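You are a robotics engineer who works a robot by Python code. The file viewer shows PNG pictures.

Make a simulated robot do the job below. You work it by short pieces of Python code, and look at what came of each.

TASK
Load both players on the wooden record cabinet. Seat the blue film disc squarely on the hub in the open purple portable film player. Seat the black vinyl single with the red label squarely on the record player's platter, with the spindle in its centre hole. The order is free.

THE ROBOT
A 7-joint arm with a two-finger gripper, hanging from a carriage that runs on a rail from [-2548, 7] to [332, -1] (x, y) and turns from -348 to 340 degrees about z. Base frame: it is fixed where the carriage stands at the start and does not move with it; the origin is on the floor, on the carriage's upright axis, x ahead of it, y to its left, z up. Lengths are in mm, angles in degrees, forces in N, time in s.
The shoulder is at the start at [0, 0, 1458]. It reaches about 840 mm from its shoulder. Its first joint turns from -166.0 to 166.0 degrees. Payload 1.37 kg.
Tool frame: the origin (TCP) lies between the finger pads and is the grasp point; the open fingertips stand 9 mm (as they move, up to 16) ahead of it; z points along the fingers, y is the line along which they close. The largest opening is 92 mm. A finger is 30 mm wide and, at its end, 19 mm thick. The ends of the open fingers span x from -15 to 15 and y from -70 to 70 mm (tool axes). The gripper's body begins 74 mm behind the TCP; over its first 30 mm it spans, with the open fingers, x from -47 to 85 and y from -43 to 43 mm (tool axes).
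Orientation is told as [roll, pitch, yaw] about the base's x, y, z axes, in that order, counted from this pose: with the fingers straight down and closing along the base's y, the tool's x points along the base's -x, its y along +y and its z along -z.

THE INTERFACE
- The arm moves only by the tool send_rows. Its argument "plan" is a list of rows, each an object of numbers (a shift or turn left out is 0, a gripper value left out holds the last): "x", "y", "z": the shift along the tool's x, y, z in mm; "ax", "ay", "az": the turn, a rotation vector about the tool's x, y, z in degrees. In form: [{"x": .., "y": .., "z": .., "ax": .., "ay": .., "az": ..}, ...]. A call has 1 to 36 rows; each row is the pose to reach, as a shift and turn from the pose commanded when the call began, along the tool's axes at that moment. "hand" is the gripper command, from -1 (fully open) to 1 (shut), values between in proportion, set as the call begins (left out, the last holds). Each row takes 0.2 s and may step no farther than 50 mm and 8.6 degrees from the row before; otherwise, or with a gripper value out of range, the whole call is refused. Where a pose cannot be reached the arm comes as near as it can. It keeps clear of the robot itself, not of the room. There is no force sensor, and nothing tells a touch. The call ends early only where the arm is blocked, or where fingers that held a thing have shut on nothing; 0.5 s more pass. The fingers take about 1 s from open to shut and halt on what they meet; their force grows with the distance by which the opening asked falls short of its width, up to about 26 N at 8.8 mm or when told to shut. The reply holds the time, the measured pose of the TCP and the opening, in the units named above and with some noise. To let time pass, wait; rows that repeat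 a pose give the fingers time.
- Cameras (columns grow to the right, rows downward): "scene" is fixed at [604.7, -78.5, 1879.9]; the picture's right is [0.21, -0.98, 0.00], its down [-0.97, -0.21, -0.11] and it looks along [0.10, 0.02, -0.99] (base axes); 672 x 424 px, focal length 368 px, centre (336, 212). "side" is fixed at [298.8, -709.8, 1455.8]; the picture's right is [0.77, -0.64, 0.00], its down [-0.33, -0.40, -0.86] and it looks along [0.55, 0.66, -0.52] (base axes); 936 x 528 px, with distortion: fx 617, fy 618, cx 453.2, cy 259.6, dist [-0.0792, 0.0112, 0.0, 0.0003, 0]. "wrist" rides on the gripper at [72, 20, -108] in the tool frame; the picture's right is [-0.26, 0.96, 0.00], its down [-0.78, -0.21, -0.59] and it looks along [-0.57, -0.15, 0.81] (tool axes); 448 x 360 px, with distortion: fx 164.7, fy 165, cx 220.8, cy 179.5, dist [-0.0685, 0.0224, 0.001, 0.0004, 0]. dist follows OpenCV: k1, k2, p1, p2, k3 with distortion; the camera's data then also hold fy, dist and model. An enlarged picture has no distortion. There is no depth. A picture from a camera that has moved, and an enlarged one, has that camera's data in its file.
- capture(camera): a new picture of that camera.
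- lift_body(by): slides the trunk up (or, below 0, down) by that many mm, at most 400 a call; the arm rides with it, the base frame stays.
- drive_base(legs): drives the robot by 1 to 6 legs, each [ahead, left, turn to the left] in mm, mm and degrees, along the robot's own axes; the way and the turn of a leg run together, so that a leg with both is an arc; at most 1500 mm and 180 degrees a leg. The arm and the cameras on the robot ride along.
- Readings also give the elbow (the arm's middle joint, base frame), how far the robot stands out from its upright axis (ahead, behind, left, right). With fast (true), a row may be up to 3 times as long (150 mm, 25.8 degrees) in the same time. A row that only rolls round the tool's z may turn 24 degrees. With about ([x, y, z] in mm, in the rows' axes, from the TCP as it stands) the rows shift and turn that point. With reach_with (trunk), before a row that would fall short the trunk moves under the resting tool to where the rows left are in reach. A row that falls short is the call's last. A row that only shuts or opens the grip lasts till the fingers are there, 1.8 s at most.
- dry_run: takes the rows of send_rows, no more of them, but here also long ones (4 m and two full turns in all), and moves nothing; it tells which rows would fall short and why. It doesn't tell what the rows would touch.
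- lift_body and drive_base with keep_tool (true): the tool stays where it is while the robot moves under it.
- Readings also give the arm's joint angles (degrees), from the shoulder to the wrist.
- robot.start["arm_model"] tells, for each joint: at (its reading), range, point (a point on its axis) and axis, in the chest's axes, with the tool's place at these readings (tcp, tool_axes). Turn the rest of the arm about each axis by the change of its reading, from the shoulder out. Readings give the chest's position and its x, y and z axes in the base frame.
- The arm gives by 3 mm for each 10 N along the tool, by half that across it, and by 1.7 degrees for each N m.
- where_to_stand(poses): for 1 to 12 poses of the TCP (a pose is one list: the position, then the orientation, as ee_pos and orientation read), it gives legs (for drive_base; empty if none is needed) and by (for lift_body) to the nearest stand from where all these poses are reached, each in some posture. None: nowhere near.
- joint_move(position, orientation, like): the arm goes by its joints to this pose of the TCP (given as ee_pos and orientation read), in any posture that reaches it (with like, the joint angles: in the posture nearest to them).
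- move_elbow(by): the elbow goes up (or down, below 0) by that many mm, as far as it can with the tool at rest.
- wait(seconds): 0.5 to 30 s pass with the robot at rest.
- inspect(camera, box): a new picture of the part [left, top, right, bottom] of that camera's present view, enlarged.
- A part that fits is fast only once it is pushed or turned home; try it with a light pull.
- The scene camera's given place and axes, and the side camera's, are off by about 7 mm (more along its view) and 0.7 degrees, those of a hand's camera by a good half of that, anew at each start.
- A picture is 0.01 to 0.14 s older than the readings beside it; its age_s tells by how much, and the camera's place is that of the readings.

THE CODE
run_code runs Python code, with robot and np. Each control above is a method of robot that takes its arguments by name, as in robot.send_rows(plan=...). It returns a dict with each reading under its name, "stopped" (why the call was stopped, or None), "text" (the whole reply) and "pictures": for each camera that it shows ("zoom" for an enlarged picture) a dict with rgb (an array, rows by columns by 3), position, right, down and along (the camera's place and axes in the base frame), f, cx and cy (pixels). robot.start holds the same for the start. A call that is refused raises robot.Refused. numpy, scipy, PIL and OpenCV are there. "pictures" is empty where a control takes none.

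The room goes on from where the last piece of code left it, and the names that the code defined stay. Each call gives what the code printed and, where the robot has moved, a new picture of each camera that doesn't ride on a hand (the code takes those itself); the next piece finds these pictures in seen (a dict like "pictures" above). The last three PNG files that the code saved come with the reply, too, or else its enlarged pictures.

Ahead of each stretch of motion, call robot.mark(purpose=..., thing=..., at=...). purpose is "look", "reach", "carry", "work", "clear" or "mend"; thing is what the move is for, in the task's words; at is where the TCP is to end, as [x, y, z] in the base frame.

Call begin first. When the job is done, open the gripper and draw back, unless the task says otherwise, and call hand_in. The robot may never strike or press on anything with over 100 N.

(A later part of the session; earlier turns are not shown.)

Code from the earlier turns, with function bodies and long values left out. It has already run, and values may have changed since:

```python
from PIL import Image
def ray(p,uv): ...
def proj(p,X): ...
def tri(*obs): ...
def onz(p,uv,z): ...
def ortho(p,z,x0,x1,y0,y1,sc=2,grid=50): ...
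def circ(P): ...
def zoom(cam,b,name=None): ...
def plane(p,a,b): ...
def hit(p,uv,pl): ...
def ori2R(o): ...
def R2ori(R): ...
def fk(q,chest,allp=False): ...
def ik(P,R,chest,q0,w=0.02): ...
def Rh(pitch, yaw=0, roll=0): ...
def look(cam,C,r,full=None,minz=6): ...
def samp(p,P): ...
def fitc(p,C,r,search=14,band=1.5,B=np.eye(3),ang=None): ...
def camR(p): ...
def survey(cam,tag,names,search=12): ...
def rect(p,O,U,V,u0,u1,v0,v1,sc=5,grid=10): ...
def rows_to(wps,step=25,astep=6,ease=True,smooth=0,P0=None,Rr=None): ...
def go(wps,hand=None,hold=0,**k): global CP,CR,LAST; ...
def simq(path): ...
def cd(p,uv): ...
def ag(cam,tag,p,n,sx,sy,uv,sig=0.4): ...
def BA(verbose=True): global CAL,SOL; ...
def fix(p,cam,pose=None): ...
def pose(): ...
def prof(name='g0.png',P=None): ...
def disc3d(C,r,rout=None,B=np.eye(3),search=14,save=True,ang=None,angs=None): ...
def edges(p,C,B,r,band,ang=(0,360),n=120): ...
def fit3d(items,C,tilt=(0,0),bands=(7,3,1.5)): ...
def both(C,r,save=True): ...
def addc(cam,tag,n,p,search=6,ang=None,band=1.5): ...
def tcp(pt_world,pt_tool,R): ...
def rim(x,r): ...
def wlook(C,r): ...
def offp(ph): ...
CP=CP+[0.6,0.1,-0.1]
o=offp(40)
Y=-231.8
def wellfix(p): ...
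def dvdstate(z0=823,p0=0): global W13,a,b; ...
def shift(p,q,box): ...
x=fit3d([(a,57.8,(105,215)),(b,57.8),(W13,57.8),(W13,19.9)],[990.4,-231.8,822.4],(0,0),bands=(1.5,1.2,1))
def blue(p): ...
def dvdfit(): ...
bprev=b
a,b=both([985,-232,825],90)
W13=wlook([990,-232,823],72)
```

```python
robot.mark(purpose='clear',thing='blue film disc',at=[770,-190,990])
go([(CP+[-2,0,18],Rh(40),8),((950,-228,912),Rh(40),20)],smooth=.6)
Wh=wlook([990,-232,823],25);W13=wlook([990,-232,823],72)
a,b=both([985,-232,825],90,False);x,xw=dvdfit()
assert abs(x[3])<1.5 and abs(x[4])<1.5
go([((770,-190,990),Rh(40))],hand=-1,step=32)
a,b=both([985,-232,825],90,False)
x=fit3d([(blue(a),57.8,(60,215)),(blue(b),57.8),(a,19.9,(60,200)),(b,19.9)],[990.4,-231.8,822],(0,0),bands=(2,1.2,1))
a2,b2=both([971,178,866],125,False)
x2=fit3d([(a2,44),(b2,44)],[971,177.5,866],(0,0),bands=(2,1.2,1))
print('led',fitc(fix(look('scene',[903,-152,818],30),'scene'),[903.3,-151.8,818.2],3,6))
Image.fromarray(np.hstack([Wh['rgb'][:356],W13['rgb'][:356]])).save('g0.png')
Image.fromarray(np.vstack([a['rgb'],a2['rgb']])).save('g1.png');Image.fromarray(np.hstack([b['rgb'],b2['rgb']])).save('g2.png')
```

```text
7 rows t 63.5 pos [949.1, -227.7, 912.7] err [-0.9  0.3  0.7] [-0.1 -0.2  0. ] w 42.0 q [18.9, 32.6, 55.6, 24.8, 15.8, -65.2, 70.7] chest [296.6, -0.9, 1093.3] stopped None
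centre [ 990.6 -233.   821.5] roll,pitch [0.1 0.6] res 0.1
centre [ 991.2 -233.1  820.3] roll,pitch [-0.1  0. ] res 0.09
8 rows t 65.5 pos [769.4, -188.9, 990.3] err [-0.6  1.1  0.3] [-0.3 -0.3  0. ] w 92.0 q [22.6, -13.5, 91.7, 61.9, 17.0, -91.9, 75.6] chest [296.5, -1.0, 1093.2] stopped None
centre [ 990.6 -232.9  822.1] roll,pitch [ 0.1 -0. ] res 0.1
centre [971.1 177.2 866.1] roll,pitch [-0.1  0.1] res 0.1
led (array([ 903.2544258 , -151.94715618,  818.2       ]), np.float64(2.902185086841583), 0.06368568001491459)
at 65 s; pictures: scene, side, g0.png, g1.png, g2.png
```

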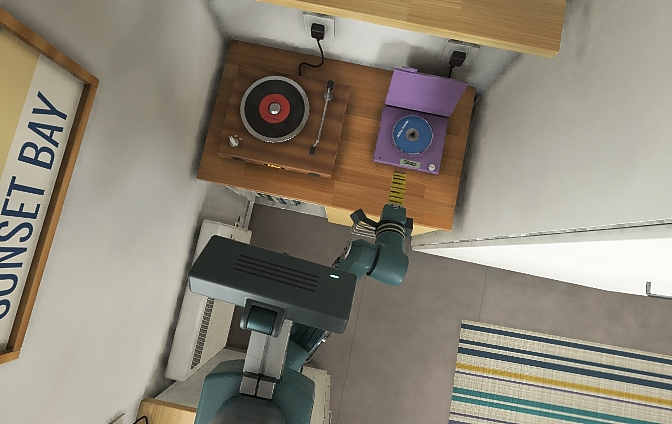

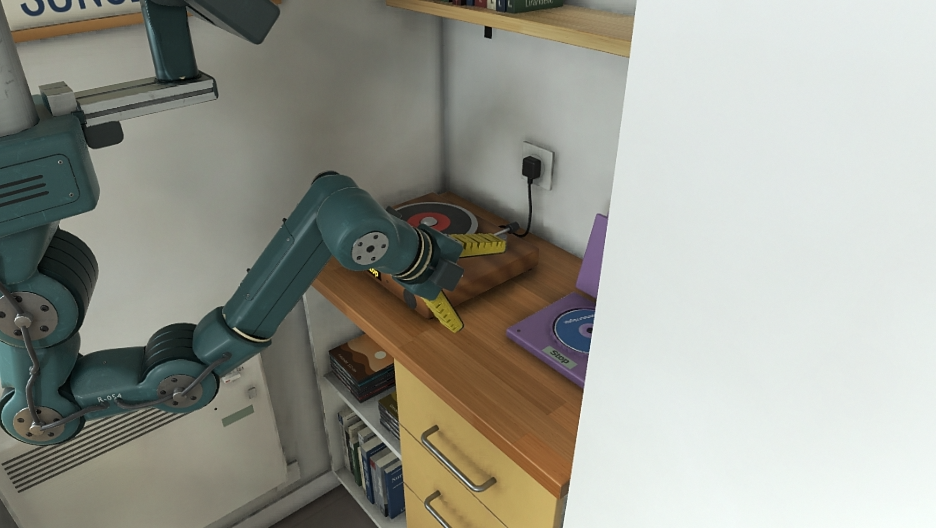

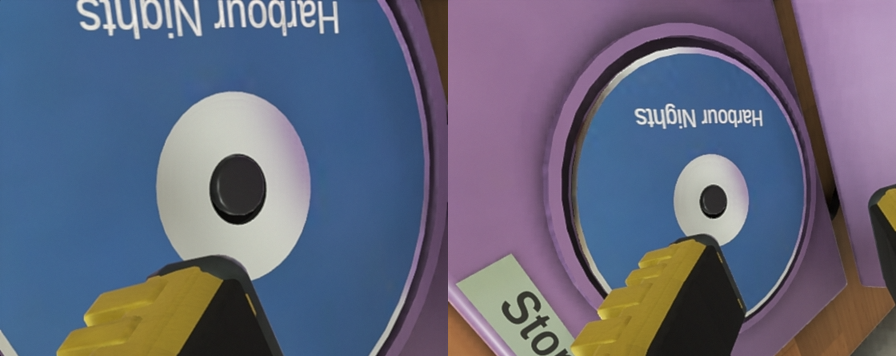

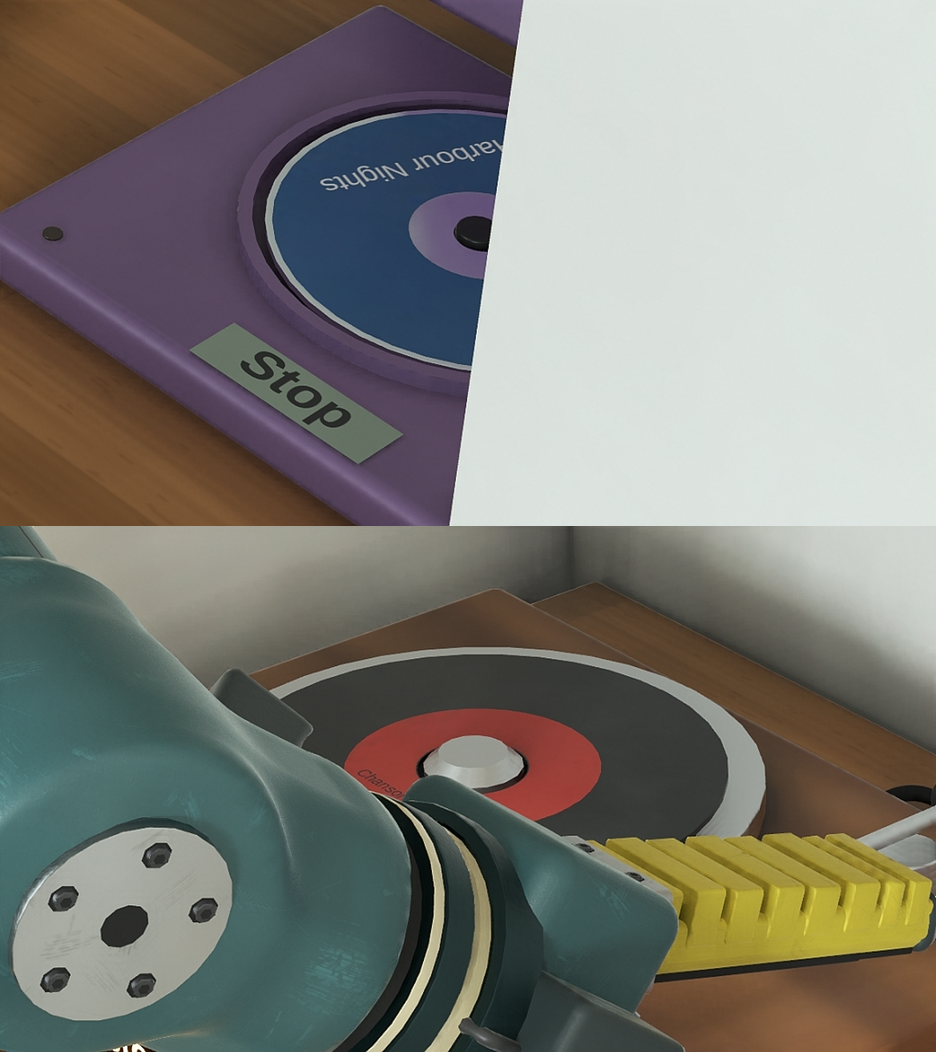

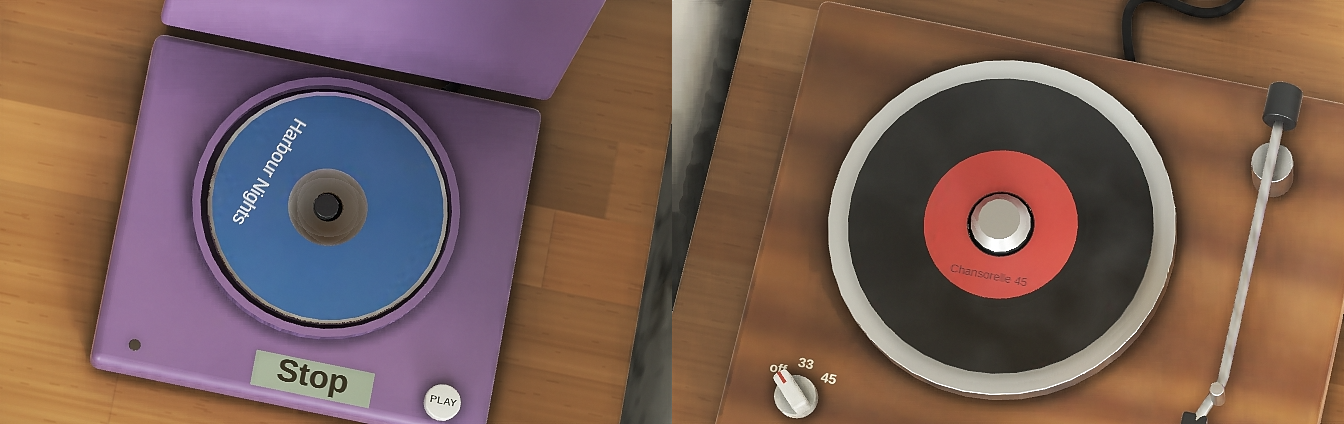

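Request:
hand_in()

```text
Handed in.
```

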